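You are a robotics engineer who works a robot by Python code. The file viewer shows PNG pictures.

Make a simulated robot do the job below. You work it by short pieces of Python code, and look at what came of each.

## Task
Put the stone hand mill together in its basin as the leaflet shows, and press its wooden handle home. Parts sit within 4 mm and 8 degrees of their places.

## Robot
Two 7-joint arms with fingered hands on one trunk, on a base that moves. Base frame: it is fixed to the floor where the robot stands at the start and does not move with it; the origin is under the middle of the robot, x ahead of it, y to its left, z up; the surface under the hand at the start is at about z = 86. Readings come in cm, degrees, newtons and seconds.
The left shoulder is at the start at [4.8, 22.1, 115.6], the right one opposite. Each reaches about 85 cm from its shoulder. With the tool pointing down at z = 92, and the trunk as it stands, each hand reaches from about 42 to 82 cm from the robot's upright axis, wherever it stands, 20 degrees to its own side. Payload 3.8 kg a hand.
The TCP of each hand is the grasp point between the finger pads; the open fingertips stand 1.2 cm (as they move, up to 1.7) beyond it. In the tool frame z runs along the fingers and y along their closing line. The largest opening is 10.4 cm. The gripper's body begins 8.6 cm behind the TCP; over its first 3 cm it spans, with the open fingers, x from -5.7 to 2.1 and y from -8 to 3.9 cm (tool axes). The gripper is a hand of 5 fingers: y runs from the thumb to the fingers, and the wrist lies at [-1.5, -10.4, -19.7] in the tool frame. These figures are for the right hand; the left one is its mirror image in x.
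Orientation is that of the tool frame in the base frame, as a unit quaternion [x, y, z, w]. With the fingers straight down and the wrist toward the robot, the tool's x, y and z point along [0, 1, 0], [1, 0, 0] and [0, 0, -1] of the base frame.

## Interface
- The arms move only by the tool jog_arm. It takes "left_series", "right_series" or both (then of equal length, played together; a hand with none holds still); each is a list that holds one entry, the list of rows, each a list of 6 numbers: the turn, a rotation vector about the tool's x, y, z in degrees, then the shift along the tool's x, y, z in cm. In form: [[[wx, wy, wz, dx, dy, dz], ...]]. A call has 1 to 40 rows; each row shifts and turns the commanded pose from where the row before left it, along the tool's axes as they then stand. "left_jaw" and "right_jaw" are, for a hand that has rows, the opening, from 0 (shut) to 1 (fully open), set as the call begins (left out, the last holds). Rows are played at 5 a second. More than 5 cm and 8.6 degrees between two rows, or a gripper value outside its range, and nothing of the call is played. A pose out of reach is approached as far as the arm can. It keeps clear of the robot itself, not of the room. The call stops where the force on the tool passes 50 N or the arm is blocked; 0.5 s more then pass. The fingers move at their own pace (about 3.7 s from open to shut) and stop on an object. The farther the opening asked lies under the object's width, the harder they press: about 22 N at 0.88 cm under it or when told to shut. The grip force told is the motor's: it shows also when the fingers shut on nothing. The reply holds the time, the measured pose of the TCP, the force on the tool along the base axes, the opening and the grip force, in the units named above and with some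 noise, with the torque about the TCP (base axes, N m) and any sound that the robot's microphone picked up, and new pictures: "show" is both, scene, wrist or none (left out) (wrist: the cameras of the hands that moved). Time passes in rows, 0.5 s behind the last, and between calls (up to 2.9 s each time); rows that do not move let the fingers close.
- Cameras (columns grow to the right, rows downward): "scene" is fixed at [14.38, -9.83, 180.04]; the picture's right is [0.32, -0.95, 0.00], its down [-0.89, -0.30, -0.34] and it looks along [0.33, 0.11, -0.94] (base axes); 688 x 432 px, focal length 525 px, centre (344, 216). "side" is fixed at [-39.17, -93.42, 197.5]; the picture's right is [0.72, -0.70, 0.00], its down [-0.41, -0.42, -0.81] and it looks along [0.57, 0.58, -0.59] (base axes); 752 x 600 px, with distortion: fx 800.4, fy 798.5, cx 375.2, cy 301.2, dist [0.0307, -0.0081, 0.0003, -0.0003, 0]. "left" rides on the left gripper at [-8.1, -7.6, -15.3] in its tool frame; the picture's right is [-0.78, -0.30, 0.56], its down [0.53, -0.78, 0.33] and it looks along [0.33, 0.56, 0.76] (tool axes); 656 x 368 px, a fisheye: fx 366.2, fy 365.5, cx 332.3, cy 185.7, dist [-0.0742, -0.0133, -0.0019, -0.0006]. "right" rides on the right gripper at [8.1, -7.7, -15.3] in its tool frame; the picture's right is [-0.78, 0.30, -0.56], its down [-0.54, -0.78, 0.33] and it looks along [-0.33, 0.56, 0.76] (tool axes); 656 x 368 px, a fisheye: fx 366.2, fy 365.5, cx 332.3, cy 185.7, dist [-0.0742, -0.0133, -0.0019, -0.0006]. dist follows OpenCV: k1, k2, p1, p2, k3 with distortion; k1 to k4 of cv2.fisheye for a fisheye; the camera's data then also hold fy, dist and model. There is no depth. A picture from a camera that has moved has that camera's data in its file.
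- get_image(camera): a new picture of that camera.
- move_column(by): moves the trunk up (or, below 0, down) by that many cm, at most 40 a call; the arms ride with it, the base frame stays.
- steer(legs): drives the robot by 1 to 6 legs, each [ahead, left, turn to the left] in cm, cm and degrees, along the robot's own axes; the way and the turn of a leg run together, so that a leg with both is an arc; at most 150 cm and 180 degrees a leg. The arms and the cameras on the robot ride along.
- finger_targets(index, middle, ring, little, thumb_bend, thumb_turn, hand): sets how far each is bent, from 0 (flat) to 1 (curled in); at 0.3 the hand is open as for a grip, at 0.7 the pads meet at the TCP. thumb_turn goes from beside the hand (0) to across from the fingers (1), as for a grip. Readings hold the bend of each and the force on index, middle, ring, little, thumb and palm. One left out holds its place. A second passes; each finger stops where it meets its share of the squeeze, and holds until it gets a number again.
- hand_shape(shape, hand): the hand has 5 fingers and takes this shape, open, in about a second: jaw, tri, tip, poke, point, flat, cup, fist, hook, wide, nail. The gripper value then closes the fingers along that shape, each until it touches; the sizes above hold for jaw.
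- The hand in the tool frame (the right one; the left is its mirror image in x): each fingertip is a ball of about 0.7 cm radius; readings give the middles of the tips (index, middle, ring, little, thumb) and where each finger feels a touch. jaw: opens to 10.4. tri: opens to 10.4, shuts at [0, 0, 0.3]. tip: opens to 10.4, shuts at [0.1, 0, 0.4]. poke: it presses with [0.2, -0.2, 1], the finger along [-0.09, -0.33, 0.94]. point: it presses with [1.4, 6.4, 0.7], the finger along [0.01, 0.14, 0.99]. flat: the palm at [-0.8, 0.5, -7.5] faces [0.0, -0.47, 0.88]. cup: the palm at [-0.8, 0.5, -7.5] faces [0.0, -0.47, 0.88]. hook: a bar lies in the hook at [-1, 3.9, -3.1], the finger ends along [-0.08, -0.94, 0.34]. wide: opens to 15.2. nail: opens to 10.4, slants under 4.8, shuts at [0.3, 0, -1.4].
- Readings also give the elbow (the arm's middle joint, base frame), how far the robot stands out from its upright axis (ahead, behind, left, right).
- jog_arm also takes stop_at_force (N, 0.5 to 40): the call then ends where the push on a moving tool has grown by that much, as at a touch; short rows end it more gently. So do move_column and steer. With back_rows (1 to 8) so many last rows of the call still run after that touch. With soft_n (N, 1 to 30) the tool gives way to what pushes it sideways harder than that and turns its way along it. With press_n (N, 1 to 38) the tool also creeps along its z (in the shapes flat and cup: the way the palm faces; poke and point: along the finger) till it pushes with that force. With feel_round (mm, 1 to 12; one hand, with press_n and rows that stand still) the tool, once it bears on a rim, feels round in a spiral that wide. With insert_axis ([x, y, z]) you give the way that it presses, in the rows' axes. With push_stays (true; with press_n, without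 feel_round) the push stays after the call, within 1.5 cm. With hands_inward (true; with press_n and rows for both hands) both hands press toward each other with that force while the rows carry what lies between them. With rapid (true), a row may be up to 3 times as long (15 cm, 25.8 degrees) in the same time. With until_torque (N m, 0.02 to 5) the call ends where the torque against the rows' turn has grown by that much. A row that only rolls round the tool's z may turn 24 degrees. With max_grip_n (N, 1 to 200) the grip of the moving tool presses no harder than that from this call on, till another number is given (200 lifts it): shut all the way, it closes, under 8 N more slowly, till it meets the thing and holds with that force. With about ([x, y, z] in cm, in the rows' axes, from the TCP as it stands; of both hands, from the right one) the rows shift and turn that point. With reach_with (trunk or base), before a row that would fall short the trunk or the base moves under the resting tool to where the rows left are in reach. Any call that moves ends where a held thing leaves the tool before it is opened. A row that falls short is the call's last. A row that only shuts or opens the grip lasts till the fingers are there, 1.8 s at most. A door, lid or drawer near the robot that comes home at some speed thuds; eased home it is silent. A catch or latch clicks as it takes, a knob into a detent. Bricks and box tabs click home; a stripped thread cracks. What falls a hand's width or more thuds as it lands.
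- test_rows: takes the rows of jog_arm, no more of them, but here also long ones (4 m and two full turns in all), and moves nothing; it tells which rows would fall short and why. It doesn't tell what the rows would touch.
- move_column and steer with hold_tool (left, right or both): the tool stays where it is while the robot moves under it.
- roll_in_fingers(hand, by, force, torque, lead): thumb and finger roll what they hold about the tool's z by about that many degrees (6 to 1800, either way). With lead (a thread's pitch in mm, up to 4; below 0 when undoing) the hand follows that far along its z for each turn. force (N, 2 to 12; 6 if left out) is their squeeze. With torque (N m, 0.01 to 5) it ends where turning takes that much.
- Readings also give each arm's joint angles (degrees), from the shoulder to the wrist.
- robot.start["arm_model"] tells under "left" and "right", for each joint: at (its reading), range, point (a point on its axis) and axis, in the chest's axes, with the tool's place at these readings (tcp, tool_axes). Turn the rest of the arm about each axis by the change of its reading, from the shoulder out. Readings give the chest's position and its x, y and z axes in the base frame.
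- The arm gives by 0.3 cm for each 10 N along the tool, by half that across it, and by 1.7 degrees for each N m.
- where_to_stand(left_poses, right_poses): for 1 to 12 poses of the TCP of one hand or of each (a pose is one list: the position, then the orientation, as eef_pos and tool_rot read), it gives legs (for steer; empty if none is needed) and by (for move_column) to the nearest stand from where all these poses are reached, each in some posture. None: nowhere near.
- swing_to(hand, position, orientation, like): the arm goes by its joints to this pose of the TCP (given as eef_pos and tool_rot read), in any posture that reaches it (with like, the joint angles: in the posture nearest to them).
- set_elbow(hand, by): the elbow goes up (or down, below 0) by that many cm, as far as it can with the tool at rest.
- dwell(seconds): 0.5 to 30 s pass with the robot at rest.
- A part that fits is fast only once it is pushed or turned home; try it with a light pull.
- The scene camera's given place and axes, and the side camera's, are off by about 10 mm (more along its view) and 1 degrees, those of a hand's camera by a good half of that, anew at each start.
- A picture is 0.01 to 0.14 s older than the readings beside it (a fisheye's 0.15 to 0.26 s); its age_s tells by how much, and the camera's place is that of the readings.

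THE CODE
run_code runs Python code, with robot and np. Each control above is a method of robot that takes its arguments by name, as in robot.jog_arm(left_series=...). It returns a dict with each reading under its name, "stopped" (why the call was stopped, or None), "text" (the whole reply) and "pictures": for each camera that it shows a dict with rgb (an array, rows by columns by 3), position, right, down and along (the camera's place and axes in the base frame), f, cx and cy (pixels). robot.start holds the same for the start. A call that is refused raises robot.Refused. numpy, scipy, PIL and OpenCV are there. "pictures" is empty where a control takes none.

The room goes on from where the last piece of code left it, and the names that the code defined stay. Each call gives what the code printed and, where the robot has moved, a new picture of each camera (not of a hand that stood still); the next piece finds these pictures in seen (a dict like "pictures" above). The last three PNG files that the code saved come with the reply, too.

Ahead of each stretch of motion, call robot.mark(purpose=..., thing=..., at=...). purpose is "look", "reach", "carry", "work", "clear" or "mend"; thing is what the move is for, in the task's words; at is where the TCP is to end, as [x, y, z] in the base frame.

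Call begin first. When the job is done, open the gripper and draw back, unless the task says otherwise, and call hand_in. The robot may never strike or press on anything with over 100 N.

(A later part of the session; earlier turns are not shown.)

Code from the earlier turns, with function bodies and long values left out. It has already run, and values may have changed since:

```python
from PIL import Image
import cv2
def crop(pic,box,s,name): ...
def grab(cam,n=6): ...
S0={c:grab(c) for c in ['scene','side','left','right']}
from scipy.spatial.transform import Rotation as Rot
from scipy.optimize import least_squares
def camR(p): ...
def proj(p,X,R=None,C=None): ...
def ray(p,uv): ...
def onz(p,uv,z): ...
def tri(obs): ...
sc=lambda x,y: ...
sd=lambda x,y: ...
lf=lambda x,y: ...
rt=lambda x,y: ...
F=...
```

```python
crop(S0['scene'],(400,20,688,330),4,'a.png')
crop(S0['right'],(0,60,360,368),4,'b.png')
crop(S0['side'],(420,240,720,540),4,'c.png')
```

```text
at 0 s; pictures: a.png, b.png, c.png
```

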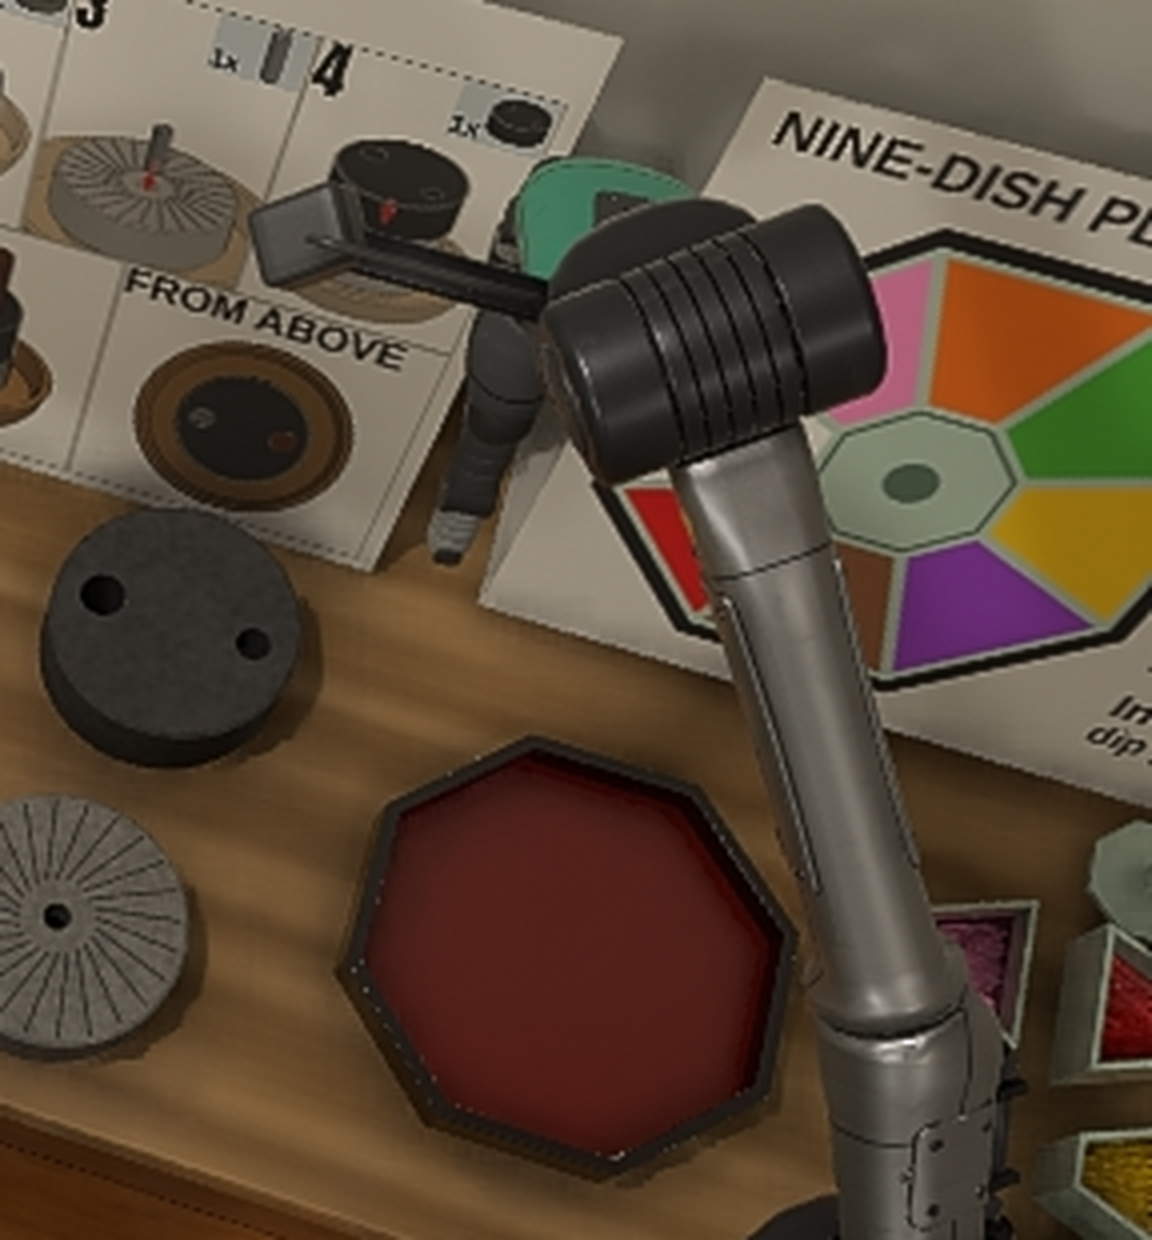

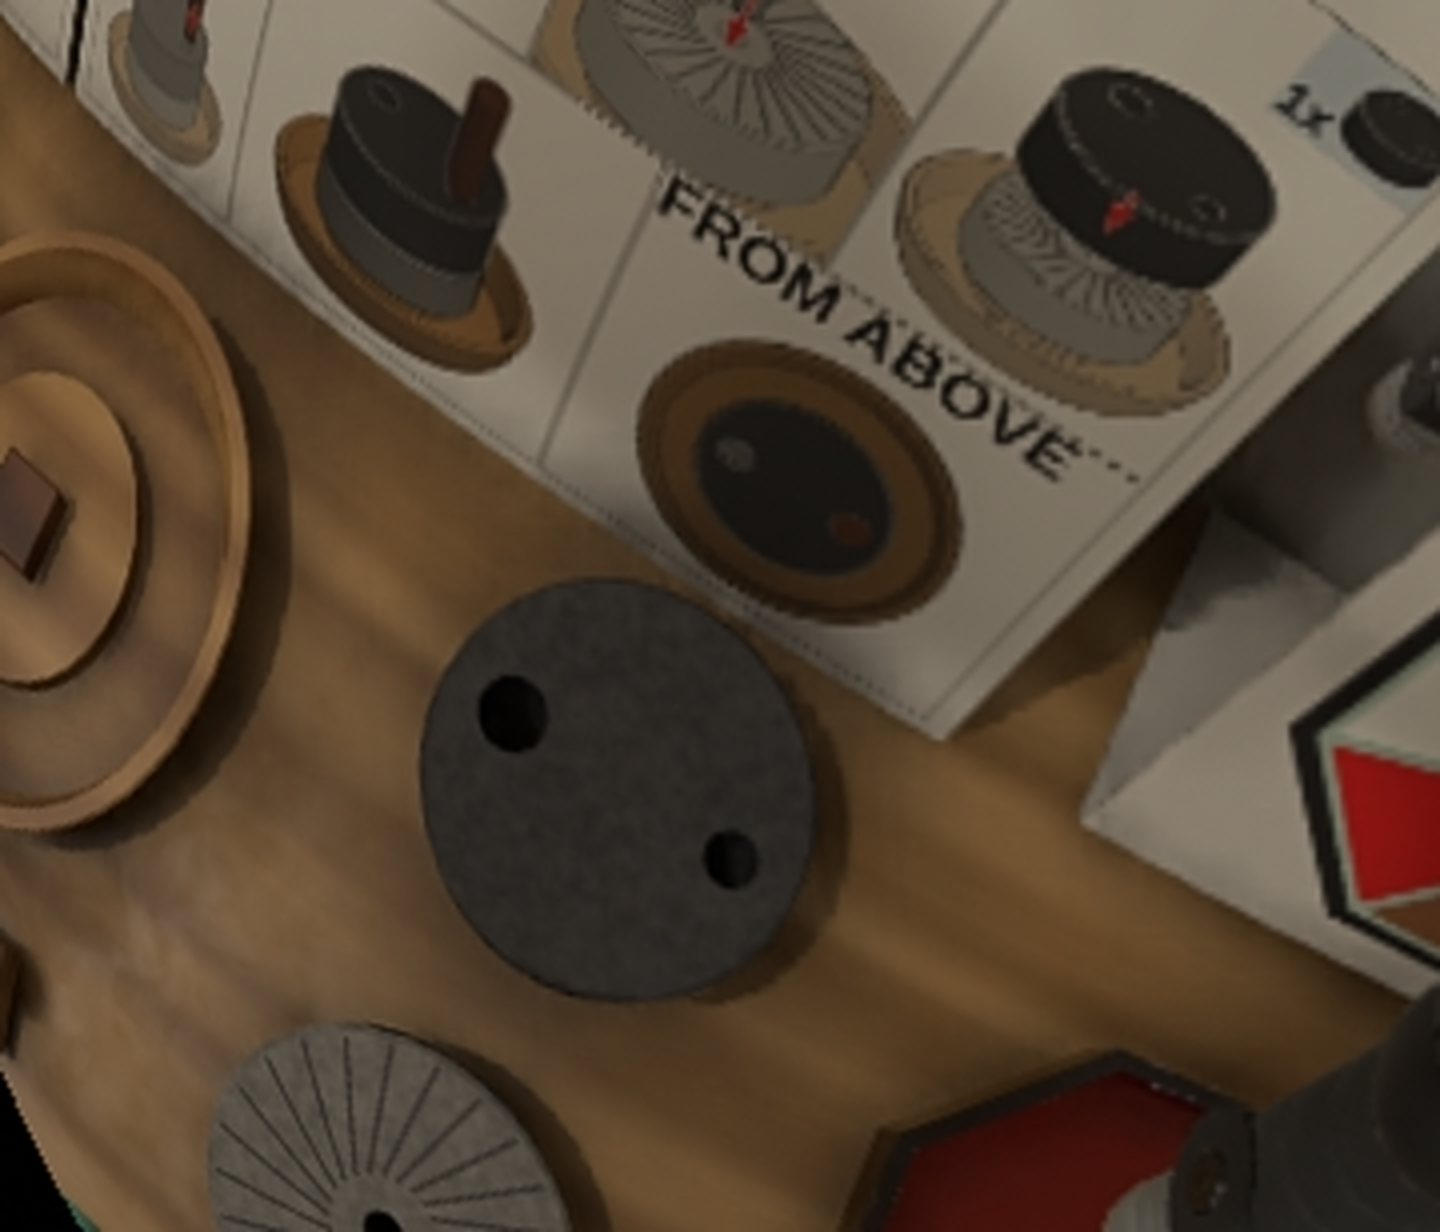

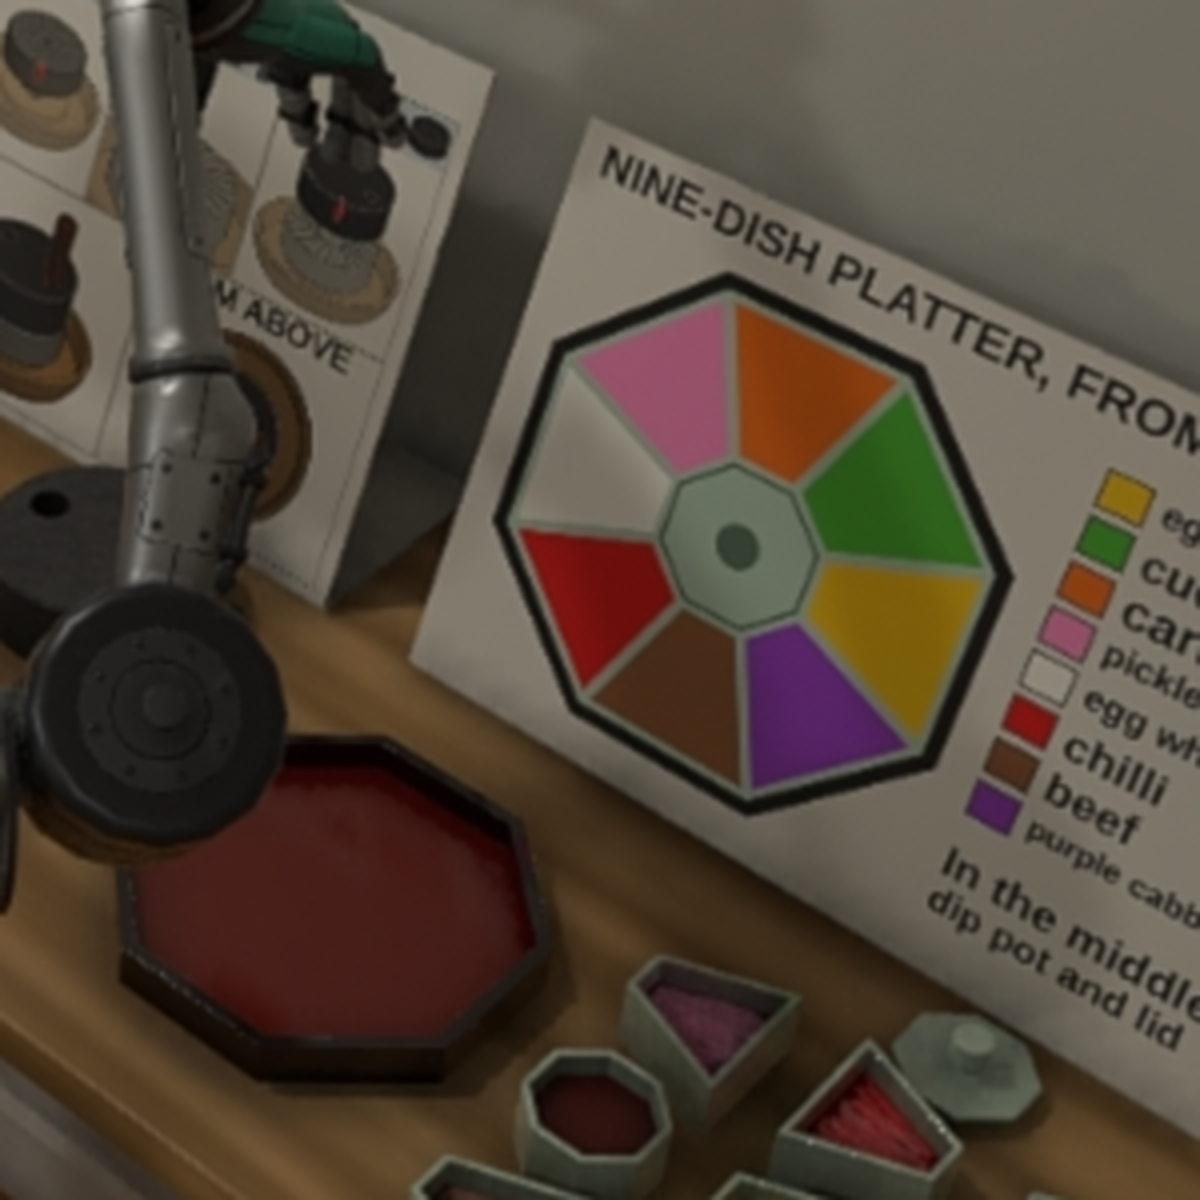

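```python
def mk(x0,y0,s): return lambda x,y:(x0+x/s-.5,y0+y/s-.5)
scA=mk(100,0,5); lfB=mk(300,0,4); sdC=mk(210,200,6); scD=mk(400,20,4); rtB=mk(0,60,4); sdE=mk(420,240,4)
F.update({
'reddot':dict(scene=scA(710,349),left=lfB(233,712),side=sdC(723,422)),
'kBR':dict(scene=scA(959,511),left=lfB(572,608),side=sdC(890,634)),
'mBL':dict(scene=scA(979,517),left=lfB(598,594),side=sdC(905,645),right=rtB(76,95)),
'k1':dict(scene=scA(940,318),left=lfB(408,433),side=sdC(916,409)),
'k2':dict(scene=scA(943,113),left=lfB(227,211),side=sdC(968,194)),
'redcap':dict(scene=scA(597,819),left=lfB(598,1235),side=sdC(390,718)),
'blue':dict(scene=scA(584,981),left=lfB(771,1405),side=sdC(289,796)),
'air':dict(scene=scA(639,540),left=lfB(371,935),side=sdC(555,490)),
'g1':dict(scene=scA(1265,316),left=lfB(683,77),side=sdC(1184,432)),
'g2':dict(scene=scA(1231,575),left=lfB(848,398),side=sdC(1108,745),right=rtB(229,217)),
'g3':dict(scene=scD(69,468),left=lfB(1136,192),side=sdE(98,447),right=rtB(541,464)),
'mBR':dict(scene=scD(371,573),right=rtB(941,741),side=sdE(326,607),left=lfB(1329,65)),
'mTR':dict(scene=scD(623,39),right=rt(1214,231),side=sdE(494,71)),
'nBL':dict(scene=scD(480,602),right=rtB(1083,822),side=sdE(411,659)),
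'nTL':dict(scene=scD(766,77),side=sdE(593,117)),
'nC':dict(scene=scD(911,483),side=sdE(738,547)),
'rw1':dict(scene=scD(626,490),right=rtB(1333,746),side=sdE(518,529)),
'rw2':dict(scene=scD(697,612),right=rtB(1361,901),side=sdE(584,686)),
'ar4':dict(scene=scD(388,211),right=rtB(1122,213),side=sdE(339,209)),
'pu1':dict(scene=scD(893,670),side=sdE(752,791)),
'pu2':dict(scene=scD(1094,626),side=sdE(908,746)),
'dish':dict(scene=scD(1038,902),side=sdE(801,997)),
'ar3':dict(scene=scD(149,181),right=rtB(737,30)),
'hdot':dict(scene=scD(283,440),right=rtB(849,529)),
'fdot':dict(scene=scD(201,417),right=rtB(735,454),left=lfB(1174,10)),
})
F['boss']['right']=rtB(20,510)
def pose(r,h): return np.array(r[h+'_eef_pos'],float),Rot.from_quat(r[h+'_tool_rot'])
st=robot.start
def tipw(r,h,i):
    p,R=pose(r,h); return p+R.apply(r[h+'_fingertips'][i])
known=[('scene',tipw(st,'right',4),scD(447,545)),('scene',tipw(st,'left',4),scA(358,608)),('side',tipw(st,'left',4),sdC(230,195)),('scene',tipw(st,'left',0),scA(548,288))]
cams=['scene','side','left','right']
def adj(p,d):
    q=dict(p); R=camR(p)@Rot.from_rotvec(np.radians(d[:3])).as_matrix()
    q['position']=np.array(p['position'])+camR(p)@d[3:]; q['right'],q['down'],q['along']=R.T; return q
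names=list(F)
X0=np.array([tri([(S0[c],uv) for c,uv in F[k].items()])[0] for k in names])
def res(v):
    D=v[:24].reshape(4,6); X=v[24:].reshape(-1,3); Q={c:adj(S0[c],D[i]) for i,c in enumerate(cams)}
    o=[]
    for k,x in zip(names,X):
        for c,uv in F[k].items(): o+=list((proj(Q[c],x)[0]-uv)/0.5)
    for c,x,uv in known: o+=list((proj(Q[c],x)[0]-uv)/2)
    sg=np.array([[1,1,1,1,1,1.5]]*2+[[.6,.6,.6,.6,.6,.9]]*2)*0.7
    o+=list((D/sg).ravel()); return np.array(o)
s=least_squares(res,np.r_[np.zeros(24),X0.ravel()],loss='soft_l1',f_scale=2)
D=s.x[:24].reshape(4,6); print(D); XX=dict(zip(names,s.x[24:].reshape(-1,3)))
Q={c:adj(S0[c],D[i]) for i,c in enumerate(cams)}
for k in names: print(k,XX[k],{c:np.round(proj(Q[c],XX[k])[0]-uv,1) for c,uv in F[k].items()})
for c,x,uv in known: print(c,x,proj(Q[c],x)[0]-uv)
```

```text
[[-0.2  -0.49 -0.35 -0.57  0.8  -1.76]
 [ 0.62 -0.28  0.37 -0.04 -0.57  0.82]
 [ 0.18 -0.   -0.13  0.42 -0.3   0.73]
 [-0.04 -0.09 -0.02 -0.03  0.02  0.51]]
boss [52.48  8.43 90.38] {'scene': array([0.3, 0.4]), 'side': array([0.4, 0. ]), 'left': array([0. , 0.1]), 'right': array([-0.3, -0.3])}
pin [38.23 10.   91.1 ] {'scene': array([ 0.1, -0. ]), 'side': array([-0., -0.]), 'left': array([-0.,  0.])}
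handle [38.66  5.08 97.12] {'scene': array([ 0., -0.]), 'side': array([-0.,  0.])}
feed [57.45 -9.85 91.62] {'scene': array([ 0.2, -0. ]), 'side': array([-0.2, -0.3]), 'left': array([-0.2,  0.2]), 'right': array([0.1, 0.1])}
hhole [ 57.28 -17.11  91.68] {'scene': array([-0., -0.]), 'right': array([0., 0.])}
lhole [ 42.05 -12.28  90.5 ] {'scene': array([-0.1, -0.1]), 'right': array([0.1, 0. ])}
holderFL [36.13 12.25 88.61] {'scene': array([-0.1, -0.2]), 'side': array([0. , 0.1]), 'left': array([0.1, 0. ])}
holderFR [36.85  2.41 88.72] {'scene': array([-0.1,  0.1]), 'side': array([ 0.1, -0. ])}
reddot [66.24 31.33 91.94] {'scene': array([-0.1,  0.2]), 'left': array([-0.1, -0.1]), 'side': array([ 0.1, -0. ])}
kBR [65.17 20.59 87.41] {'scene': array([ 0.1, -0.6]), 'left': array([0.2, 0.2]), 'side': array([-0.,  0.])}
mBL [65.04 19.62 87.48] {'scene': array([ 0.2, -0.1]), 'left': array([0. , 0.2]), 'side': array([-0.1, -0.1]), 'right': array([0., 0.])}
k1 [67.76 21.48 96.41] {'scene': array([-0.3,  0.2]), 'left': array([-0., -0.]), 'side': array([ 0.3, -0.1])}
k2 [ 70.63  21.52 104.69] {'scene': array([-0.2,  0.1]), 'left': array([-0.1, -0.2]), 'side': array([0. , 0.4])}
redcap [46.64 28.44 88.92] {'scene': array([-0.2,  0.1]), 'left': array([ 0., -0.]), 'side': array([ 0.2, -0.1])}
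blue [39.74 25.54 90.52] {'scene': array([-0.2,  0.2]), 'left': array([ 0. , -0.2]), 'side': array([-0.1, -0.1])}
air [55.96 29.41 94.42] {'scene': array([-0.1,  0. ]), 'left': array([ 0. , -0.1]), 'side': array([-0.1,  0. ])}
g1 [ 69.14   8.68 100.64] {'scene': array([ 0.1, -0.5]), 'left': array([0.2, 0.2]), 'side': array([-0.1, -0.1])}
g2 [65.3   8.71 88.35] {'scene': array([0.1, 0.1]), 'left': array([-0.2,  0. ]), 'side': array([-0.1, -0.5]), 'right': array([0.2, 0.4])}
g3 [65.16 -6.3  88.53] {'scene': array([ 0.1, -0.4]), 'left': array([ 0.1, -0.4]), 'side': array([-0.7,  1.1]), 'right': array([-0. , -0.1])}
mBR [ 65.11 -22.05  87.27] {'scene': array([ 0.2, -0.3]), 'right': array([-0.,  0.]), 'side': array([-0.4,  0.4]), 'left': array([-0. , -0.2])}
mTR [ 74.35 -22.01 115.67] {'scene': array([-0.1,  0. ]), 'right': array([0., 0.]), 'side': array([ 0.1, -0.1])}
nBL [ 65.12 -27.51  87.39] {'scene': array([0.3, 0.4]), 'right': array([-0.1, -0.2]), 'side': array([-0. , -0.1])}
nTL [ 74.51 -27.52 115.51] {'scene': array([-0. ,  0.1]), 'side': array([ 0.1, -0.1])}
nC [ 69.44 -41.23 100.52] {'scene': array([-0.,  0.]), 'side': array([ 0., -0.])}
rw1 [ 67.88 -30.78  96.24] {'scene': array([0., 0.]), 'right': array([-0.,  0.]), 'side': array([ 0.1, -0.1])}
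rw2 [ 66.13 -36.55  90.84] {'scene': array([ 0. , -0.2]), 'right': array([0.1, 0. ]), 'side': array([-0.2,  0.2])}
ar4 [ 71.14 -16.21 106.37] {'scene': array([ 0.1, -0.1]), 'right': array([-0.1,  0. ]), 'side': array([-0., -0.])}
pu1 [ 66.26 -45.86  90.46] {'scene': array([-0.2,  0.3]), 'side': array([ 0.3, -0.2])}
pu2 [ 67.97 -51.65  96.16] {'scene': array([-0.1,  0.1]), 'side': array([ 0.1, -0.1])}
dish [ 57.24 -53.99  90.12] {'scene': array([-0.,  0.]), 'side': array([ 0., -0.])}
ar3 [ 70.49  -6.21 104.78] {'scene': array([-0. ,  0.1]), 'right': array([ 0., -0.])}
hdot [ 66.74 -15.58  93.93] {'scene': array([-0.1, -0. ]), 'right': array([0.1, 0. ])}
fdot [ 66.88 -11.66  93.61] {'scene': array([ 0.1, -0. ]), 'right': array([-0. , -0.1]), 'left': array([0.1, 0. ])}
scene [ 51.04 -20.43 116.05] [-0.31 -0.41]
scene [ 41.65  27.36 114.15] [ 0.86 -1.15]
side [ 41.65  27.36 114.15] [0.99 0.95]
scene [ 53.24  26.76 114.01] [-0.6   1.73]
at 0 s; pictures: none, as the robot has not moved
```

```python
from scipy.ndimage import map_coordinates, gaussian_filter
from PIL import ImageDraw
def circ(c,r,a): a=np.radians(a); return np.c_[c[0]+r*np.cos(a),c[1]+r*np.sin(a),np.full(len(a),c[2])]
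def edges(p,c,r,angs,w=2.5,sign=0):
    im=p['rgb'].astype(float); uv=proj(p,circ(c,r,angs)); t=proj(p,circ(c,r,angs+.5))-uv
    n=np.c_[t[:,1],-t[:,0]]; n/=np.linalg.norm(n,axis=1)[:,None]
    out=proj(p,circ(c,r+.1,angs))-uv; n*=np.sign((n*out).sum(1))[:,None]
    ss=np.arange(-w,w+.01,.1); E=[]
    for u,m in zip(uv,n):
        if not(3<u[0]<im.shape[1]-4 and 3<u[1]<im.shape[0]-4): continue
        f=lambda s:np.array([map_coordinates(im[...,k],[u[1]+s*m[1],u[0]+s*m[0]],order=1) for k in range(3)])
        g=f(ss+.6)-f(ss-.6); g=np.linalg.norm(g,axis=0) if sign==0 else sign*g.sum(0)
        g=gaussian_filter(g,3); i=g.argmax()
        if 0<i<len(ss)-1: E.append(u+ss[i]*m)
    return np.array(E)
def fitc(obs,c,r,fixz=False,fixr=False):
    def f(v):
        z=c[2] if fixz else v[2]; rr=r if fixr else v[3]
        return np.concatenate([np.linalg.norm(onz(p,E,z)[:,:2]-v[:2],axis=1)-rr for p,E in obs])
    s=least_squares(f,[*c,r],loss='soft_l1',f_scale=.03); return s.x,np.median(abs(s.fun))
def overlay(p,box,s,curves,name,pts=[]):
    im=Image.fromarray(p['rgb']).crop(box); im=im.resize((im.width*s,im.height*s),Image.BICUBIC); d=ImageDraw.Draw(im)
    for X in curves:
        for u in (proj(p,X)+.5-box[:2])*s: d.ellipse([u[0]-1,u[1]-1,u[0]+1,u[1]+1],fill=(0,255,0))
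    for E in pts:
        for u in (np.array(E)+.5-box[:2])*s: d.ellipse([u[0]-1,u[1]-1,u[0]+1,u[1]+1],fill=(255,0,0))
    im.save(name)
A=np.arange(0,360,4.)
def fit_iter(spec,c,r,n=3,**k):
    for i in range(n):
        obs=[(p,edges(p,c,r,a,w=2.5 if i==0 else 1.5)) for p,a in spec]; obs=[o for o in obs if len(o[1])]
        v,e=fitc(obs,c,r,**k); c,r=v[:3],v[3]
    return v,e
up,e=fit_iter([(Q['scene'],A),(Q['right'],A),(Q['left'],A)],[57.4,-13.3,91.65],5.7); print('upper',up,e)
lo,e=fit_iter([(Q['scene'],A),(Q['right'],A),(Q['side'],np.arange(-20,110,4.))],[42.05,-12.3,90.5],5.7); print('lower',lo,e)
pl,e=fit_iter([(Q[c],A) for c in cams],[52.48,8.43,89.3],4.75); print('plinth',pl,e)
rim,e=fit_iter([(Q[c],A) for c in ['scene','left','right']],[52.48,8.43,90.5],9.0); print('rim',rim,e)
cv=[circ(v[:3],v[3],A) for v in (up,lo,pl,rim)]+[circ([v[0],v[1],86.9],v[3],A) for v in (up,lo)]
overlay(Q['scene'],(260,110,500,300),6,cv,'a.png'); overlay(Q['side'],(270,290,480,440),6,cv,'b.png'); overlay(Q['left'],(470,0,656,330),4,cv,'c.png')
```

```text
upper [ 57.31 -13.36  91.56   5.93] 0.04546495198114453
lower [ 41.93 -12.31  90.33   5.91] 0.036060632288614336
plinth [52.41  8.5  89.18  4.91] 0.022028322478548468
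rim [52.74  8.34 90.25  9.1 ] 0.05164388246028562
at 0 s; pictures: a.png, b.png, c.png
```

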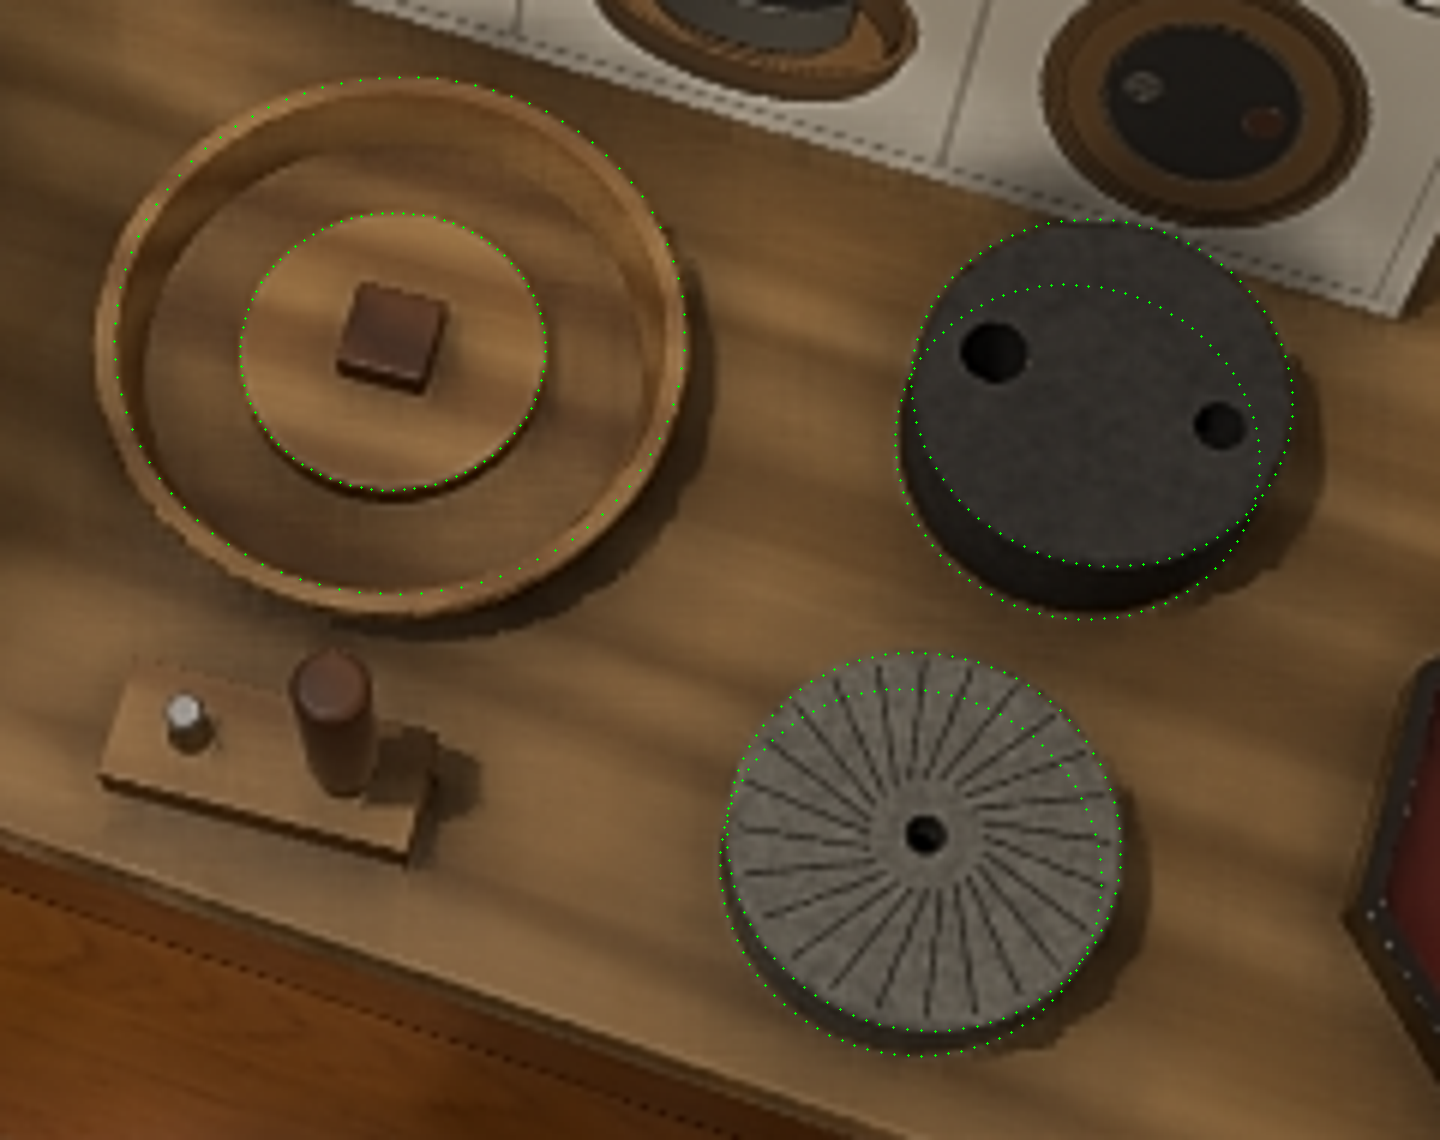

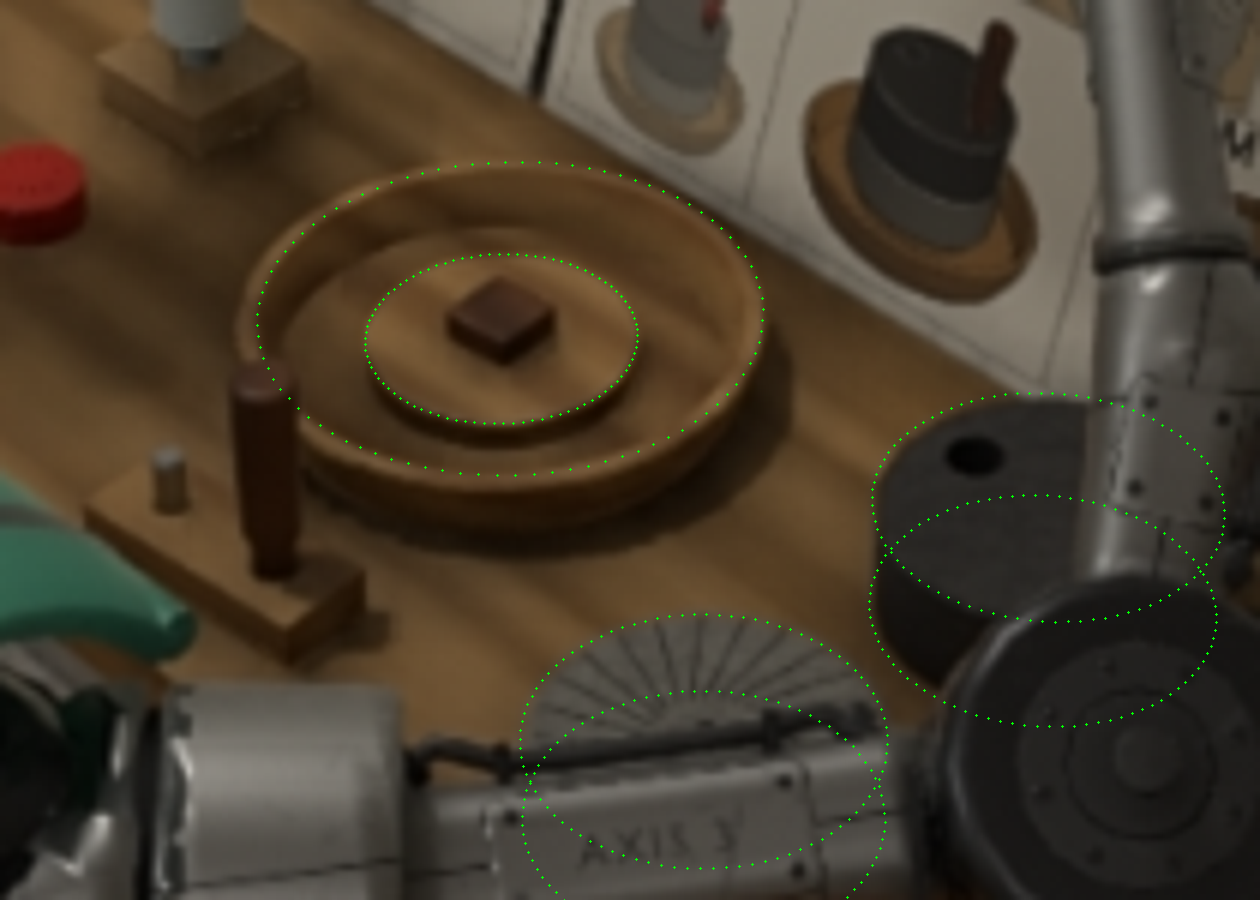

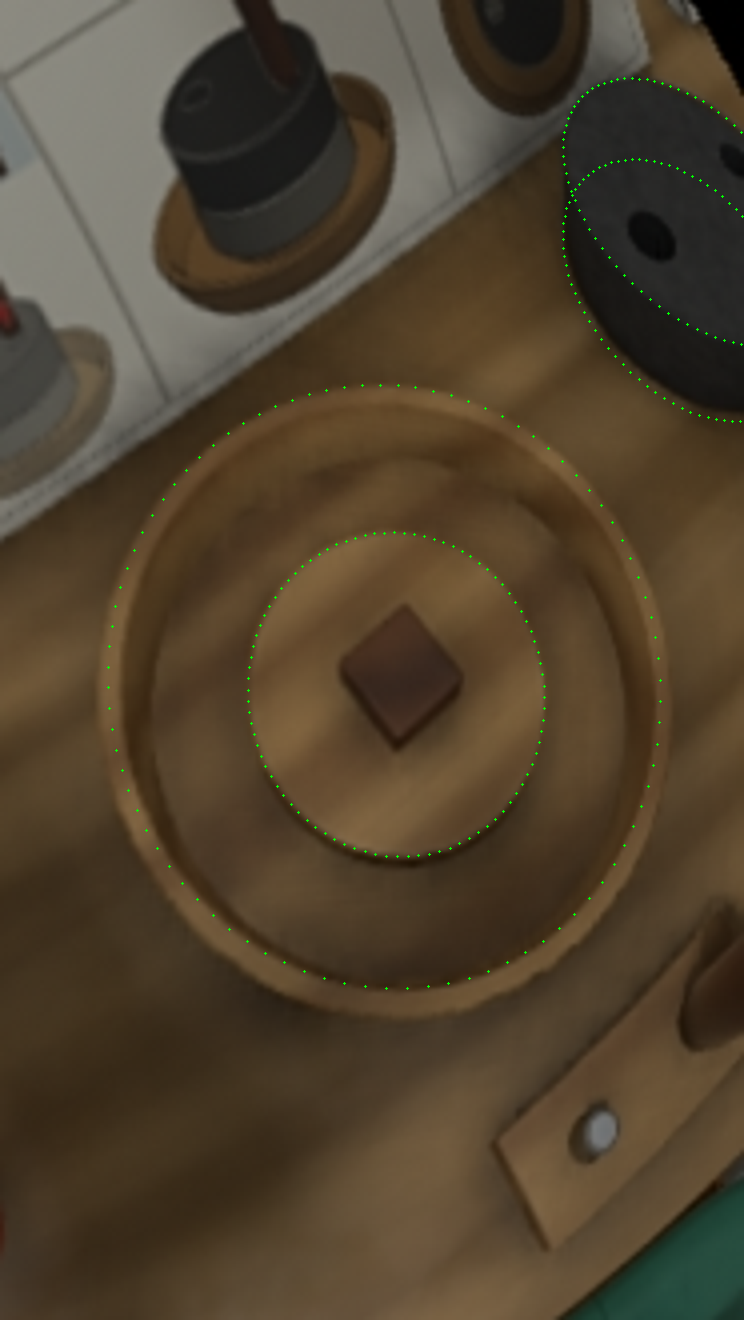

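```python
def rect(p,c,half,ppc=60):
    n=int(2*half*ppc); g=(np.arange(n)+.5)/ppc-half
    V,U=np.meshgrid(g,g,indexing='ij')
    X=np.c_[c[0]-V.ravel(),c[1]-U.ravel(),np.full(n*n,c[2])]
    uv=proj(p,X).astype(np.float32)
    return cv2.remap(p['rgb'],uv[:,0].reshape(n,n),uv[:,1].reshape(n,n),cv2.INTER_CUBIC)
Image.fromarray(np.hstack([rect(Q[c],XX['boss'],3) for c in cams])).save('a.png')
Image.fromarray(np.hstack([rect(Q[c],XX['lhole'],6.5,55) for c in ['scene','right']])).save('b.png')
# groove phase against radius
g=Q['scene']['rgb'].astype(float).mean(2); aa=np.arange(0,360,.5)
for r in np.arange(1.4,5.8,.3):
    uv=proj(Q['scene'],circ(XX['lhole'],r,aa)); v=map_coordinates(g,[uv[:,1],uv[:,0]],order=3); f=np.fft.rfft(-(v-v.mean()))
    k=np.argmax(abs(f[10:60]))+10; print(round(r,1),k,round(abs(f[24])/360,1),round(-np.degrees(np.angle(f[24]))/24,2))
R0=Rot.from_matrix(np.array([[0,1,0],[1,0,0],[0,0,-1.]]).T)
def Ry(psi): return Rot.from_euler('z',psi,degrees=True)*R0
def yaw(R): y=R.apply([0,1,0]); return np.degrees(np.arctan2(y[1],y[0]))
def rows_of(poses):
    out=[]
    for (p,R),(q,S) in zip(poses[:-1],poses[1:]):
        out.append([*np.degrees((R.inv()*S).as_rotvec()),*R.inv().apply(np.array(q,float)-np.array(p,float))])
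    return [[float(x) for x in r] for r in out]
def test(h,wps,r=None):
    r=r or last; ps=[pose(r,h)]+[(np.array(p,float),Ry(a) if np.isscalar(a) else a) for p,a in wps]
    t=robot.test_rows(**{h+'_series':[rows_of(ps)]}); print(t['text'])
last=st
test('right',[([42,-12.3,99],60),([42,-12.3,88.5],60),([42,-12.3,96],60),([52.5,8.5,96],60),([52.5,8.5,91],60),([52.5,8.5,91],105),([52.5,8.5,91],15)])
test('right',[([57.3,-13.4,99],85),([57.3,-13.4,89],85),([57.3,-13.4,99],85),([52.5,8.5,99],85),([52.5,8.5,94],85),([52.5,8.5,105],85),([38.7,5,104],60),([38.7,5,95],60),([38.7,5,108],60),([52.5,4.5,108],60)])
test('left',[([38.2,10,102],-20),([38.2,10,90],-20),([38.2,10,102],-20),([52.5,8.5,100],-20),([52.5,8.5,93],-20)])
test('left',[([38.2,10,102],0),([38.2,10,90],0)])
```

```text
1.4 11 0.5 4.96
1.7 23 5.6 1.83
2.0 24 15.2 -0.48
2.3 24 18.1 -3.19
2.6 24 15.7 -5.15
2.9 24 14.7 -6.53
3.2 24 13.5 7.15
3.5 24 12.0 5.92
3.8 24 12.0 5.06
4.1 24 10.4 4.04
4.4 24 10.8 3.39
4.7 24 9.2 3.0
5.0 24 9.5 2.59
5.3 24 9.2 2.1
5.6 24 3.7 1.53
right hand would fall short: row 1, 2, 3, 4, 6, 7 (row 1: joint 7 at its end (1 is at the shoulder); short by 4.3 cm and 11.0 degrees; another posture of the arm reaches the last pose; with reach_with the robot looks for a place from which the rows are in reach)
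right fingertips at the last pose, as now bent (base frame): [[58.0, 10.5, 90.7], [58.5, 8.9, 90.6], [59.0, 7.3, 91.0], [59.2, 5.8, 92.9], [46.9, 6.9, 90.8]]
right hand would fall short: row 1, 2, 3, 4, 5, 6, 7, 10 (row 1: joint 7 at its end (1 is at the shoulder); short by 11.1 cm and 51.0 degrees; another posture of the arm reaches the last pose; with reach_with the robot looks for a place from which the rows are in reach)
right fingertips at the last pose, as now bent (base frame): [[54.9, 9.8, 107.7], [56.5, 9.0, 107.6], [57.9, 8.2, 108.0], [59.1, 7.3, 109.9], [49.6, -0.6, 107.8]]
every row is in reach
left fingertips at the last pose, as now bent (base frame): [[57.7, 6.0, 92.6], [58.4, 7.6, 92.5], [59.1, 9.1, 92.9], [59.3, 10.6, 94.8], [46.9, 10.6, 92.7]]
every row is in reach
left fingertips at the last pose, as now bent (base frame): [[44.0, 9.4, 89.6], [44.1, 11.1, 89.5], [44.2, 12.8, 89.9], [43.9, 14.3, 91.8], [32.3, 10.0, 89.7]]
at 0 s; pictures: scene, side, a.png, b.png
```

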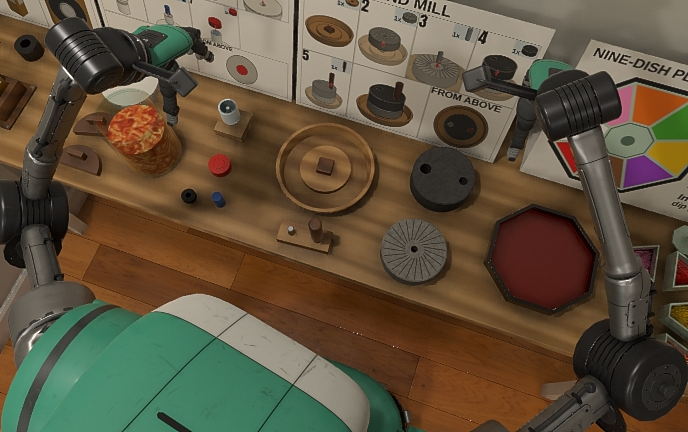

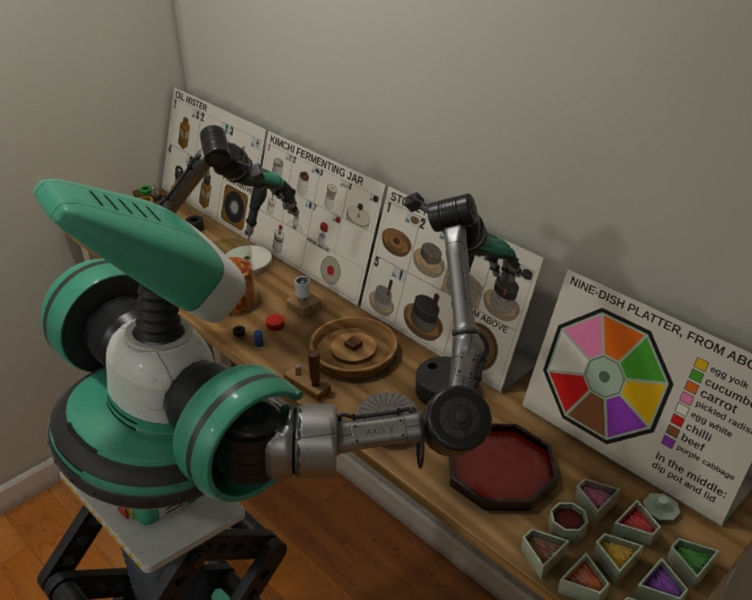

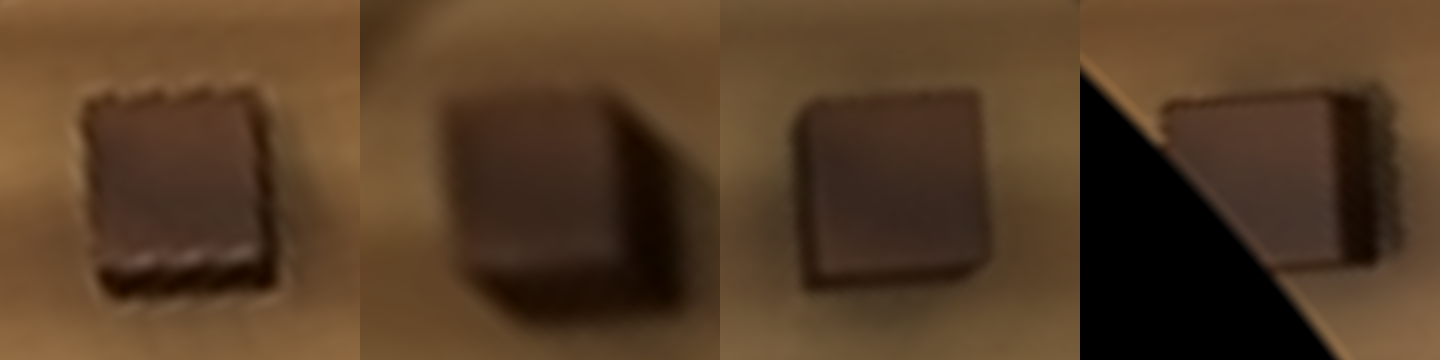

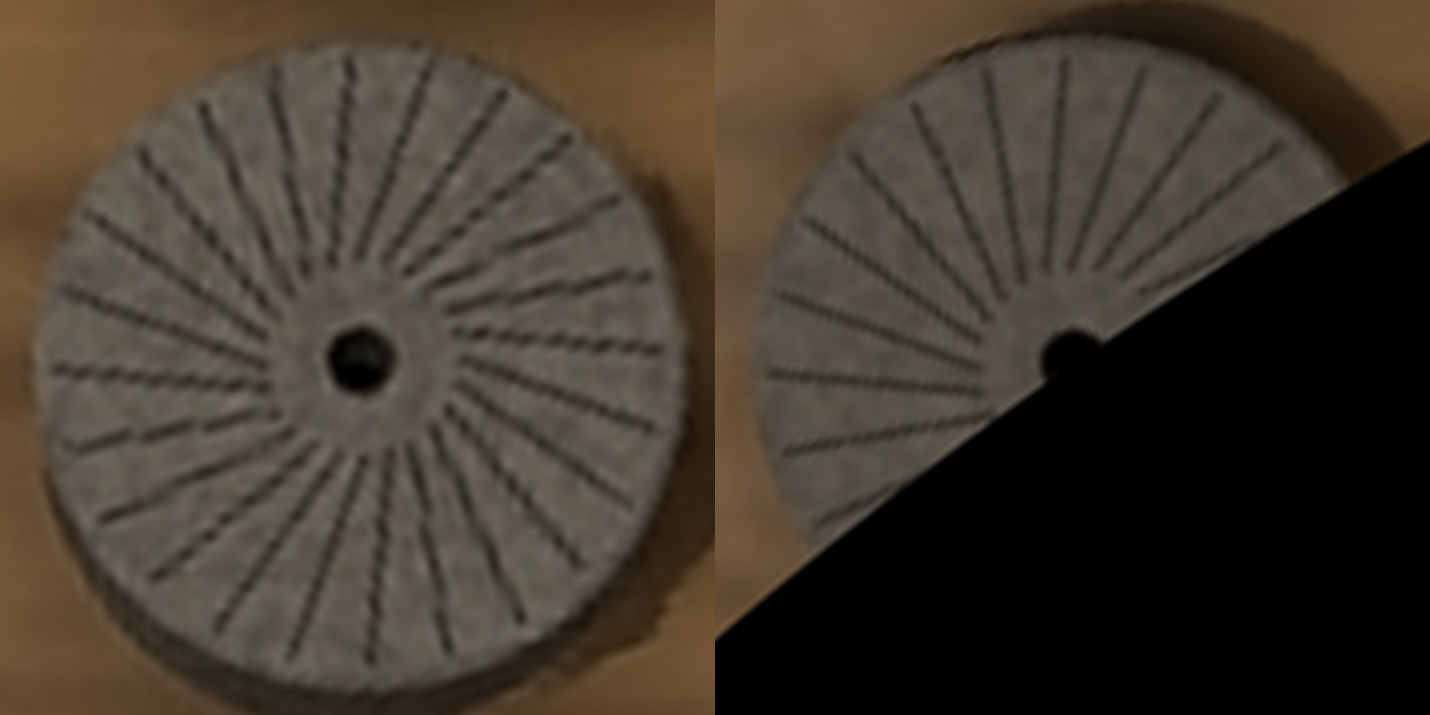

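```python
def test(h,wps,r=None):
    r=r or last; ps=[pose(r,h)]+[(np.array(p,float),Ry(a) if np.isscalar(a) else a) for p,a in wps]
    t=robot.test_rows(**{h+'_series':[rows_of(ps)]}); return t['text'].split('\n')[0][:170]
for h,psis in (('right',[0,15,30,45]),('left',[-30,-50,-70,-90])):
    for a in psis:
        print(h,a,'LOW',test(h,[([42,-12.3,99],a),([42,-12.3,88.5],a),([42,-12.3,95],a),([52.5,8.5,95],a),([52.5,8.5,91],a)]))
        print(h,a,'UP',test(h,[([55,-13.4,99],a),([57.3,-13.4,89.5],a),([56.3,-13.4,98],a),([52.5,8.5,99],a+5),([52.5,8.5,95],a+5)]))
print('jar',tri([(Q['scene'],scA(180,648)),(Q['side'],sdC(150,400))]), onz(Q['scene'],[scA(265,885),scA(410,745)],87.1))
print('platter',onz(Q['scene'],[scD(345,965),scD(383,803),scD(533,737)],90))
AM=st['arm_model']
def fk(h,q,r=None,full=False):
    r=r or last; m=AM[h]; Rr=np.eye(3); t=np.zeros(3); pts=[]
    for i in range(7):
        p=np.array(m['point'][i]); pts.append(Rr@p+t)
        Ri=Rot.from_rotvec(np.radians(q[i]-m['at'][i])*np.array(m['axis'][i])).as_matrix()
        t=t+Rr@(p-Ri@p); Rr=Rr@Ri
    Cx=np.array(r['chest axes']).T; c=np.array(r['chest position'])
    P=c+Cx@(Rr@np.array(m['tcp'])+t); R=Rot.from_matrix(Cx@Rr@np.array(m['tool_axes']).T)
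    return (P,R,np.array([c+Cx@p for p in pts])) if full else (P,R)
def ikpath(h,wps,r=None):
    r=r or last; q=np.array(r[h+'_joint angles'],float); p0,Ra=fk(h,q,r)
    for p,a in wps:
        Rb=Ry(a); p=np.array(p,float)
        for s in np.linspace(0,1,25)[1:]:
            pt=p0+(p-p0)*s; Rt=Ra*Rot.from_rotvec((Ra.inv()*Rb).as_rotvec()*s)
            for it in range(2):
                def e(q):
                    P,R=fk(h,q,r); return np.r_[pt-P,30*(Rt*R.inv()).as_rotvec()]
                e0=e(q); J=np.array([(e0-e(q+d*.01))/.01 for d in np.eye(7)]).T
                q=q+np.linalg.pinv(J)@e0
        p0,Ra=p,Rb; pts=fk(h,q,r,True)[2]; print(p,a,np.round(q),'elbow',pts[3],'wrist',pts[5])
print(fk('left',st['left_joint angles'],full=True)[::2])
ikpath('left',[([42,-12.3,99],-60),([42,-12.3,88.5],-60),([52.5,8.5,91],-60),([38.2,10,90.5],-15),([52.5,8.5,94],-30),([57.3,-13.4,89.5],-80),([52.5,8.5,95],-75),([38.7,5,95],-50),([52.5,4.7,103],-50)])
ikpath('right',[([42,-12.3,99],40),([42,-12.3,88.5],40),([52.5,8.5,91],40),([57.3,-13.4,89.5],30),([52.5,8.5,95],35)])
```

```text
right 0 LOW every row is in reach
right 0 UP every row is in reach
right 15 LOW every row is in reach
right 15 UP every row is in reach
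right 30 LOW every row is in reach
right 30 UP every row is in reach
right 45 LOW every row is in reach
right 45 UP right hand would fall short: row 1, 2, 3, 4 (row 1: joint 7 at its end (1 is at the shoulder); short by 1.8 cm and 4.0 degrees; another posture of the arm reaches the las
left -30 LOW every row is in reach
left -30 UP every row is in reach
left -50 LOW every row is in reach
left -50 UP every row is in reach
left -70 LOW every row is in reach
left -70 UP every row is in reach
left -90 LOW every row is in reach
left -90 UP every row is in reach
jar (array([45.3 , 41.39, 97.89]), [array([ 3.2, -2. ]), array([-2.9,  0.3])]) [[40.43 40.4  87.1 ]
 [47.9  37.62 87.1 ]]
platter [[ 44.2  -25.19  90.  ]
 [ 52.28 -24.97  90.  ]
 [ 57.74 -30.8   90.  ]]
(array([ 47.53,  27.3 , 114.31]), array([[  4.82,  15.2 , 115.69],
       [  4.82,  22.1 , 115.69],
       [  9.66,  28.84, 112.89],
       [ 22.98,  44.  , 108.46],
       [ 29.1 ,  40.34, 116.71],
       [ 37.1 ,  28.8 , 134.05],
       [ 40.41,  28.8 , 129.65]]))
[ 42.  -12.3  99. ] -60 [ 66.  10. -55. 108.  52. -88.  16.] elbow [ 30.49  24.66 101.71] wrist [ 38.07  -2.5  118.73]
[ 42.  -12.3  88.5] -60 [ 56.  14. -62. 106.  44. -76.  13.] elbow [27.33 26.7  97.42] wrist [ 38.07  -2.5  108.23]
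[52.5  8.5 91. ] -60 [ 56.  38. -45. 101.  70. -74. -15.] elbow [ 24.36  38.44 101.1 ] wrist [ 48.57  18.3  110.73]
[38.2 10.  90.5] -15 [ 38.  50. -46. 143.  32. -90.  52.] elbow [17.09 42.99 99.12] wrist [ 28.5   14.15 110.23]
[52.5  8.5 94. ] -30 [ 56.  37. -44. 111.  49. -81.  22.] elbow [ 24.49  38.08 100.9 ] wrist [ 44.2   15.02 113.73]
[ 57.3 -13.4  89.5] -80 [ 73.  -3. -54.  53.  70. -71. -38.] elbow [ 31.9   18.12 105.1 ] wrist [ 56.96  -2.85 109.23]
[52.5  8.5 95. ] -75 [ 61.  34. -42.  94.  80. -83. -31.] elbow [ 26.46  36.86 102.45] wrist [ 51.24  18.98 114.73]
[38.7  5.  95. ] -50 [ 48.  44. -43. 135.  57. -83.  19.] elbow [ 21.12  40.99 100.23] wrist [ 33.13  13.97 114.73]
[ 52.5   4.7 103. ] -50 [ 69.  30. -42. 102.  65. -88.   4.] elbow [ 28.99  34.79 104.92] wrist [ 46.93  13.67 122.73]
[ 42.  -12.3  99. ] 40 [  63.   62.  -47.  133. -109.   75. -156.] elbow [ 18.75 -46.92 108.47] wrist [ 34.97 -20.16 118.72]
[ 42.  -12.3  88.5] 40 [  51.   64.  -55.  131. -124.   61. -157.] elbow [ 16.37 -47.23 105.83] wrist [ 34.97 -20.16 108.22]
[52.5  8.5 91. ] 40 [  68.   16.  -65.   94. -135.   73. -153.] elbow [ 30.6  -27.66 102.8 ] wrist [ 45.47   0.64 110.72]
[ 57.3 -13.4  89.5] 30 [  61.   44.  -55.   99. -123.   66. -164.] elbow [ 24.1  -40.76 103.78] wrist [ 49.01 -19.92 109.22]
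[52.5  8.5 95. ] 35 [  72.   15.  -63.   95. -135.   79. -147.] elbow [ 31.51 -27.08 104.55] wrist [ 44.81   1.28 114.72]
at 0 s; pictures: scene, side
```

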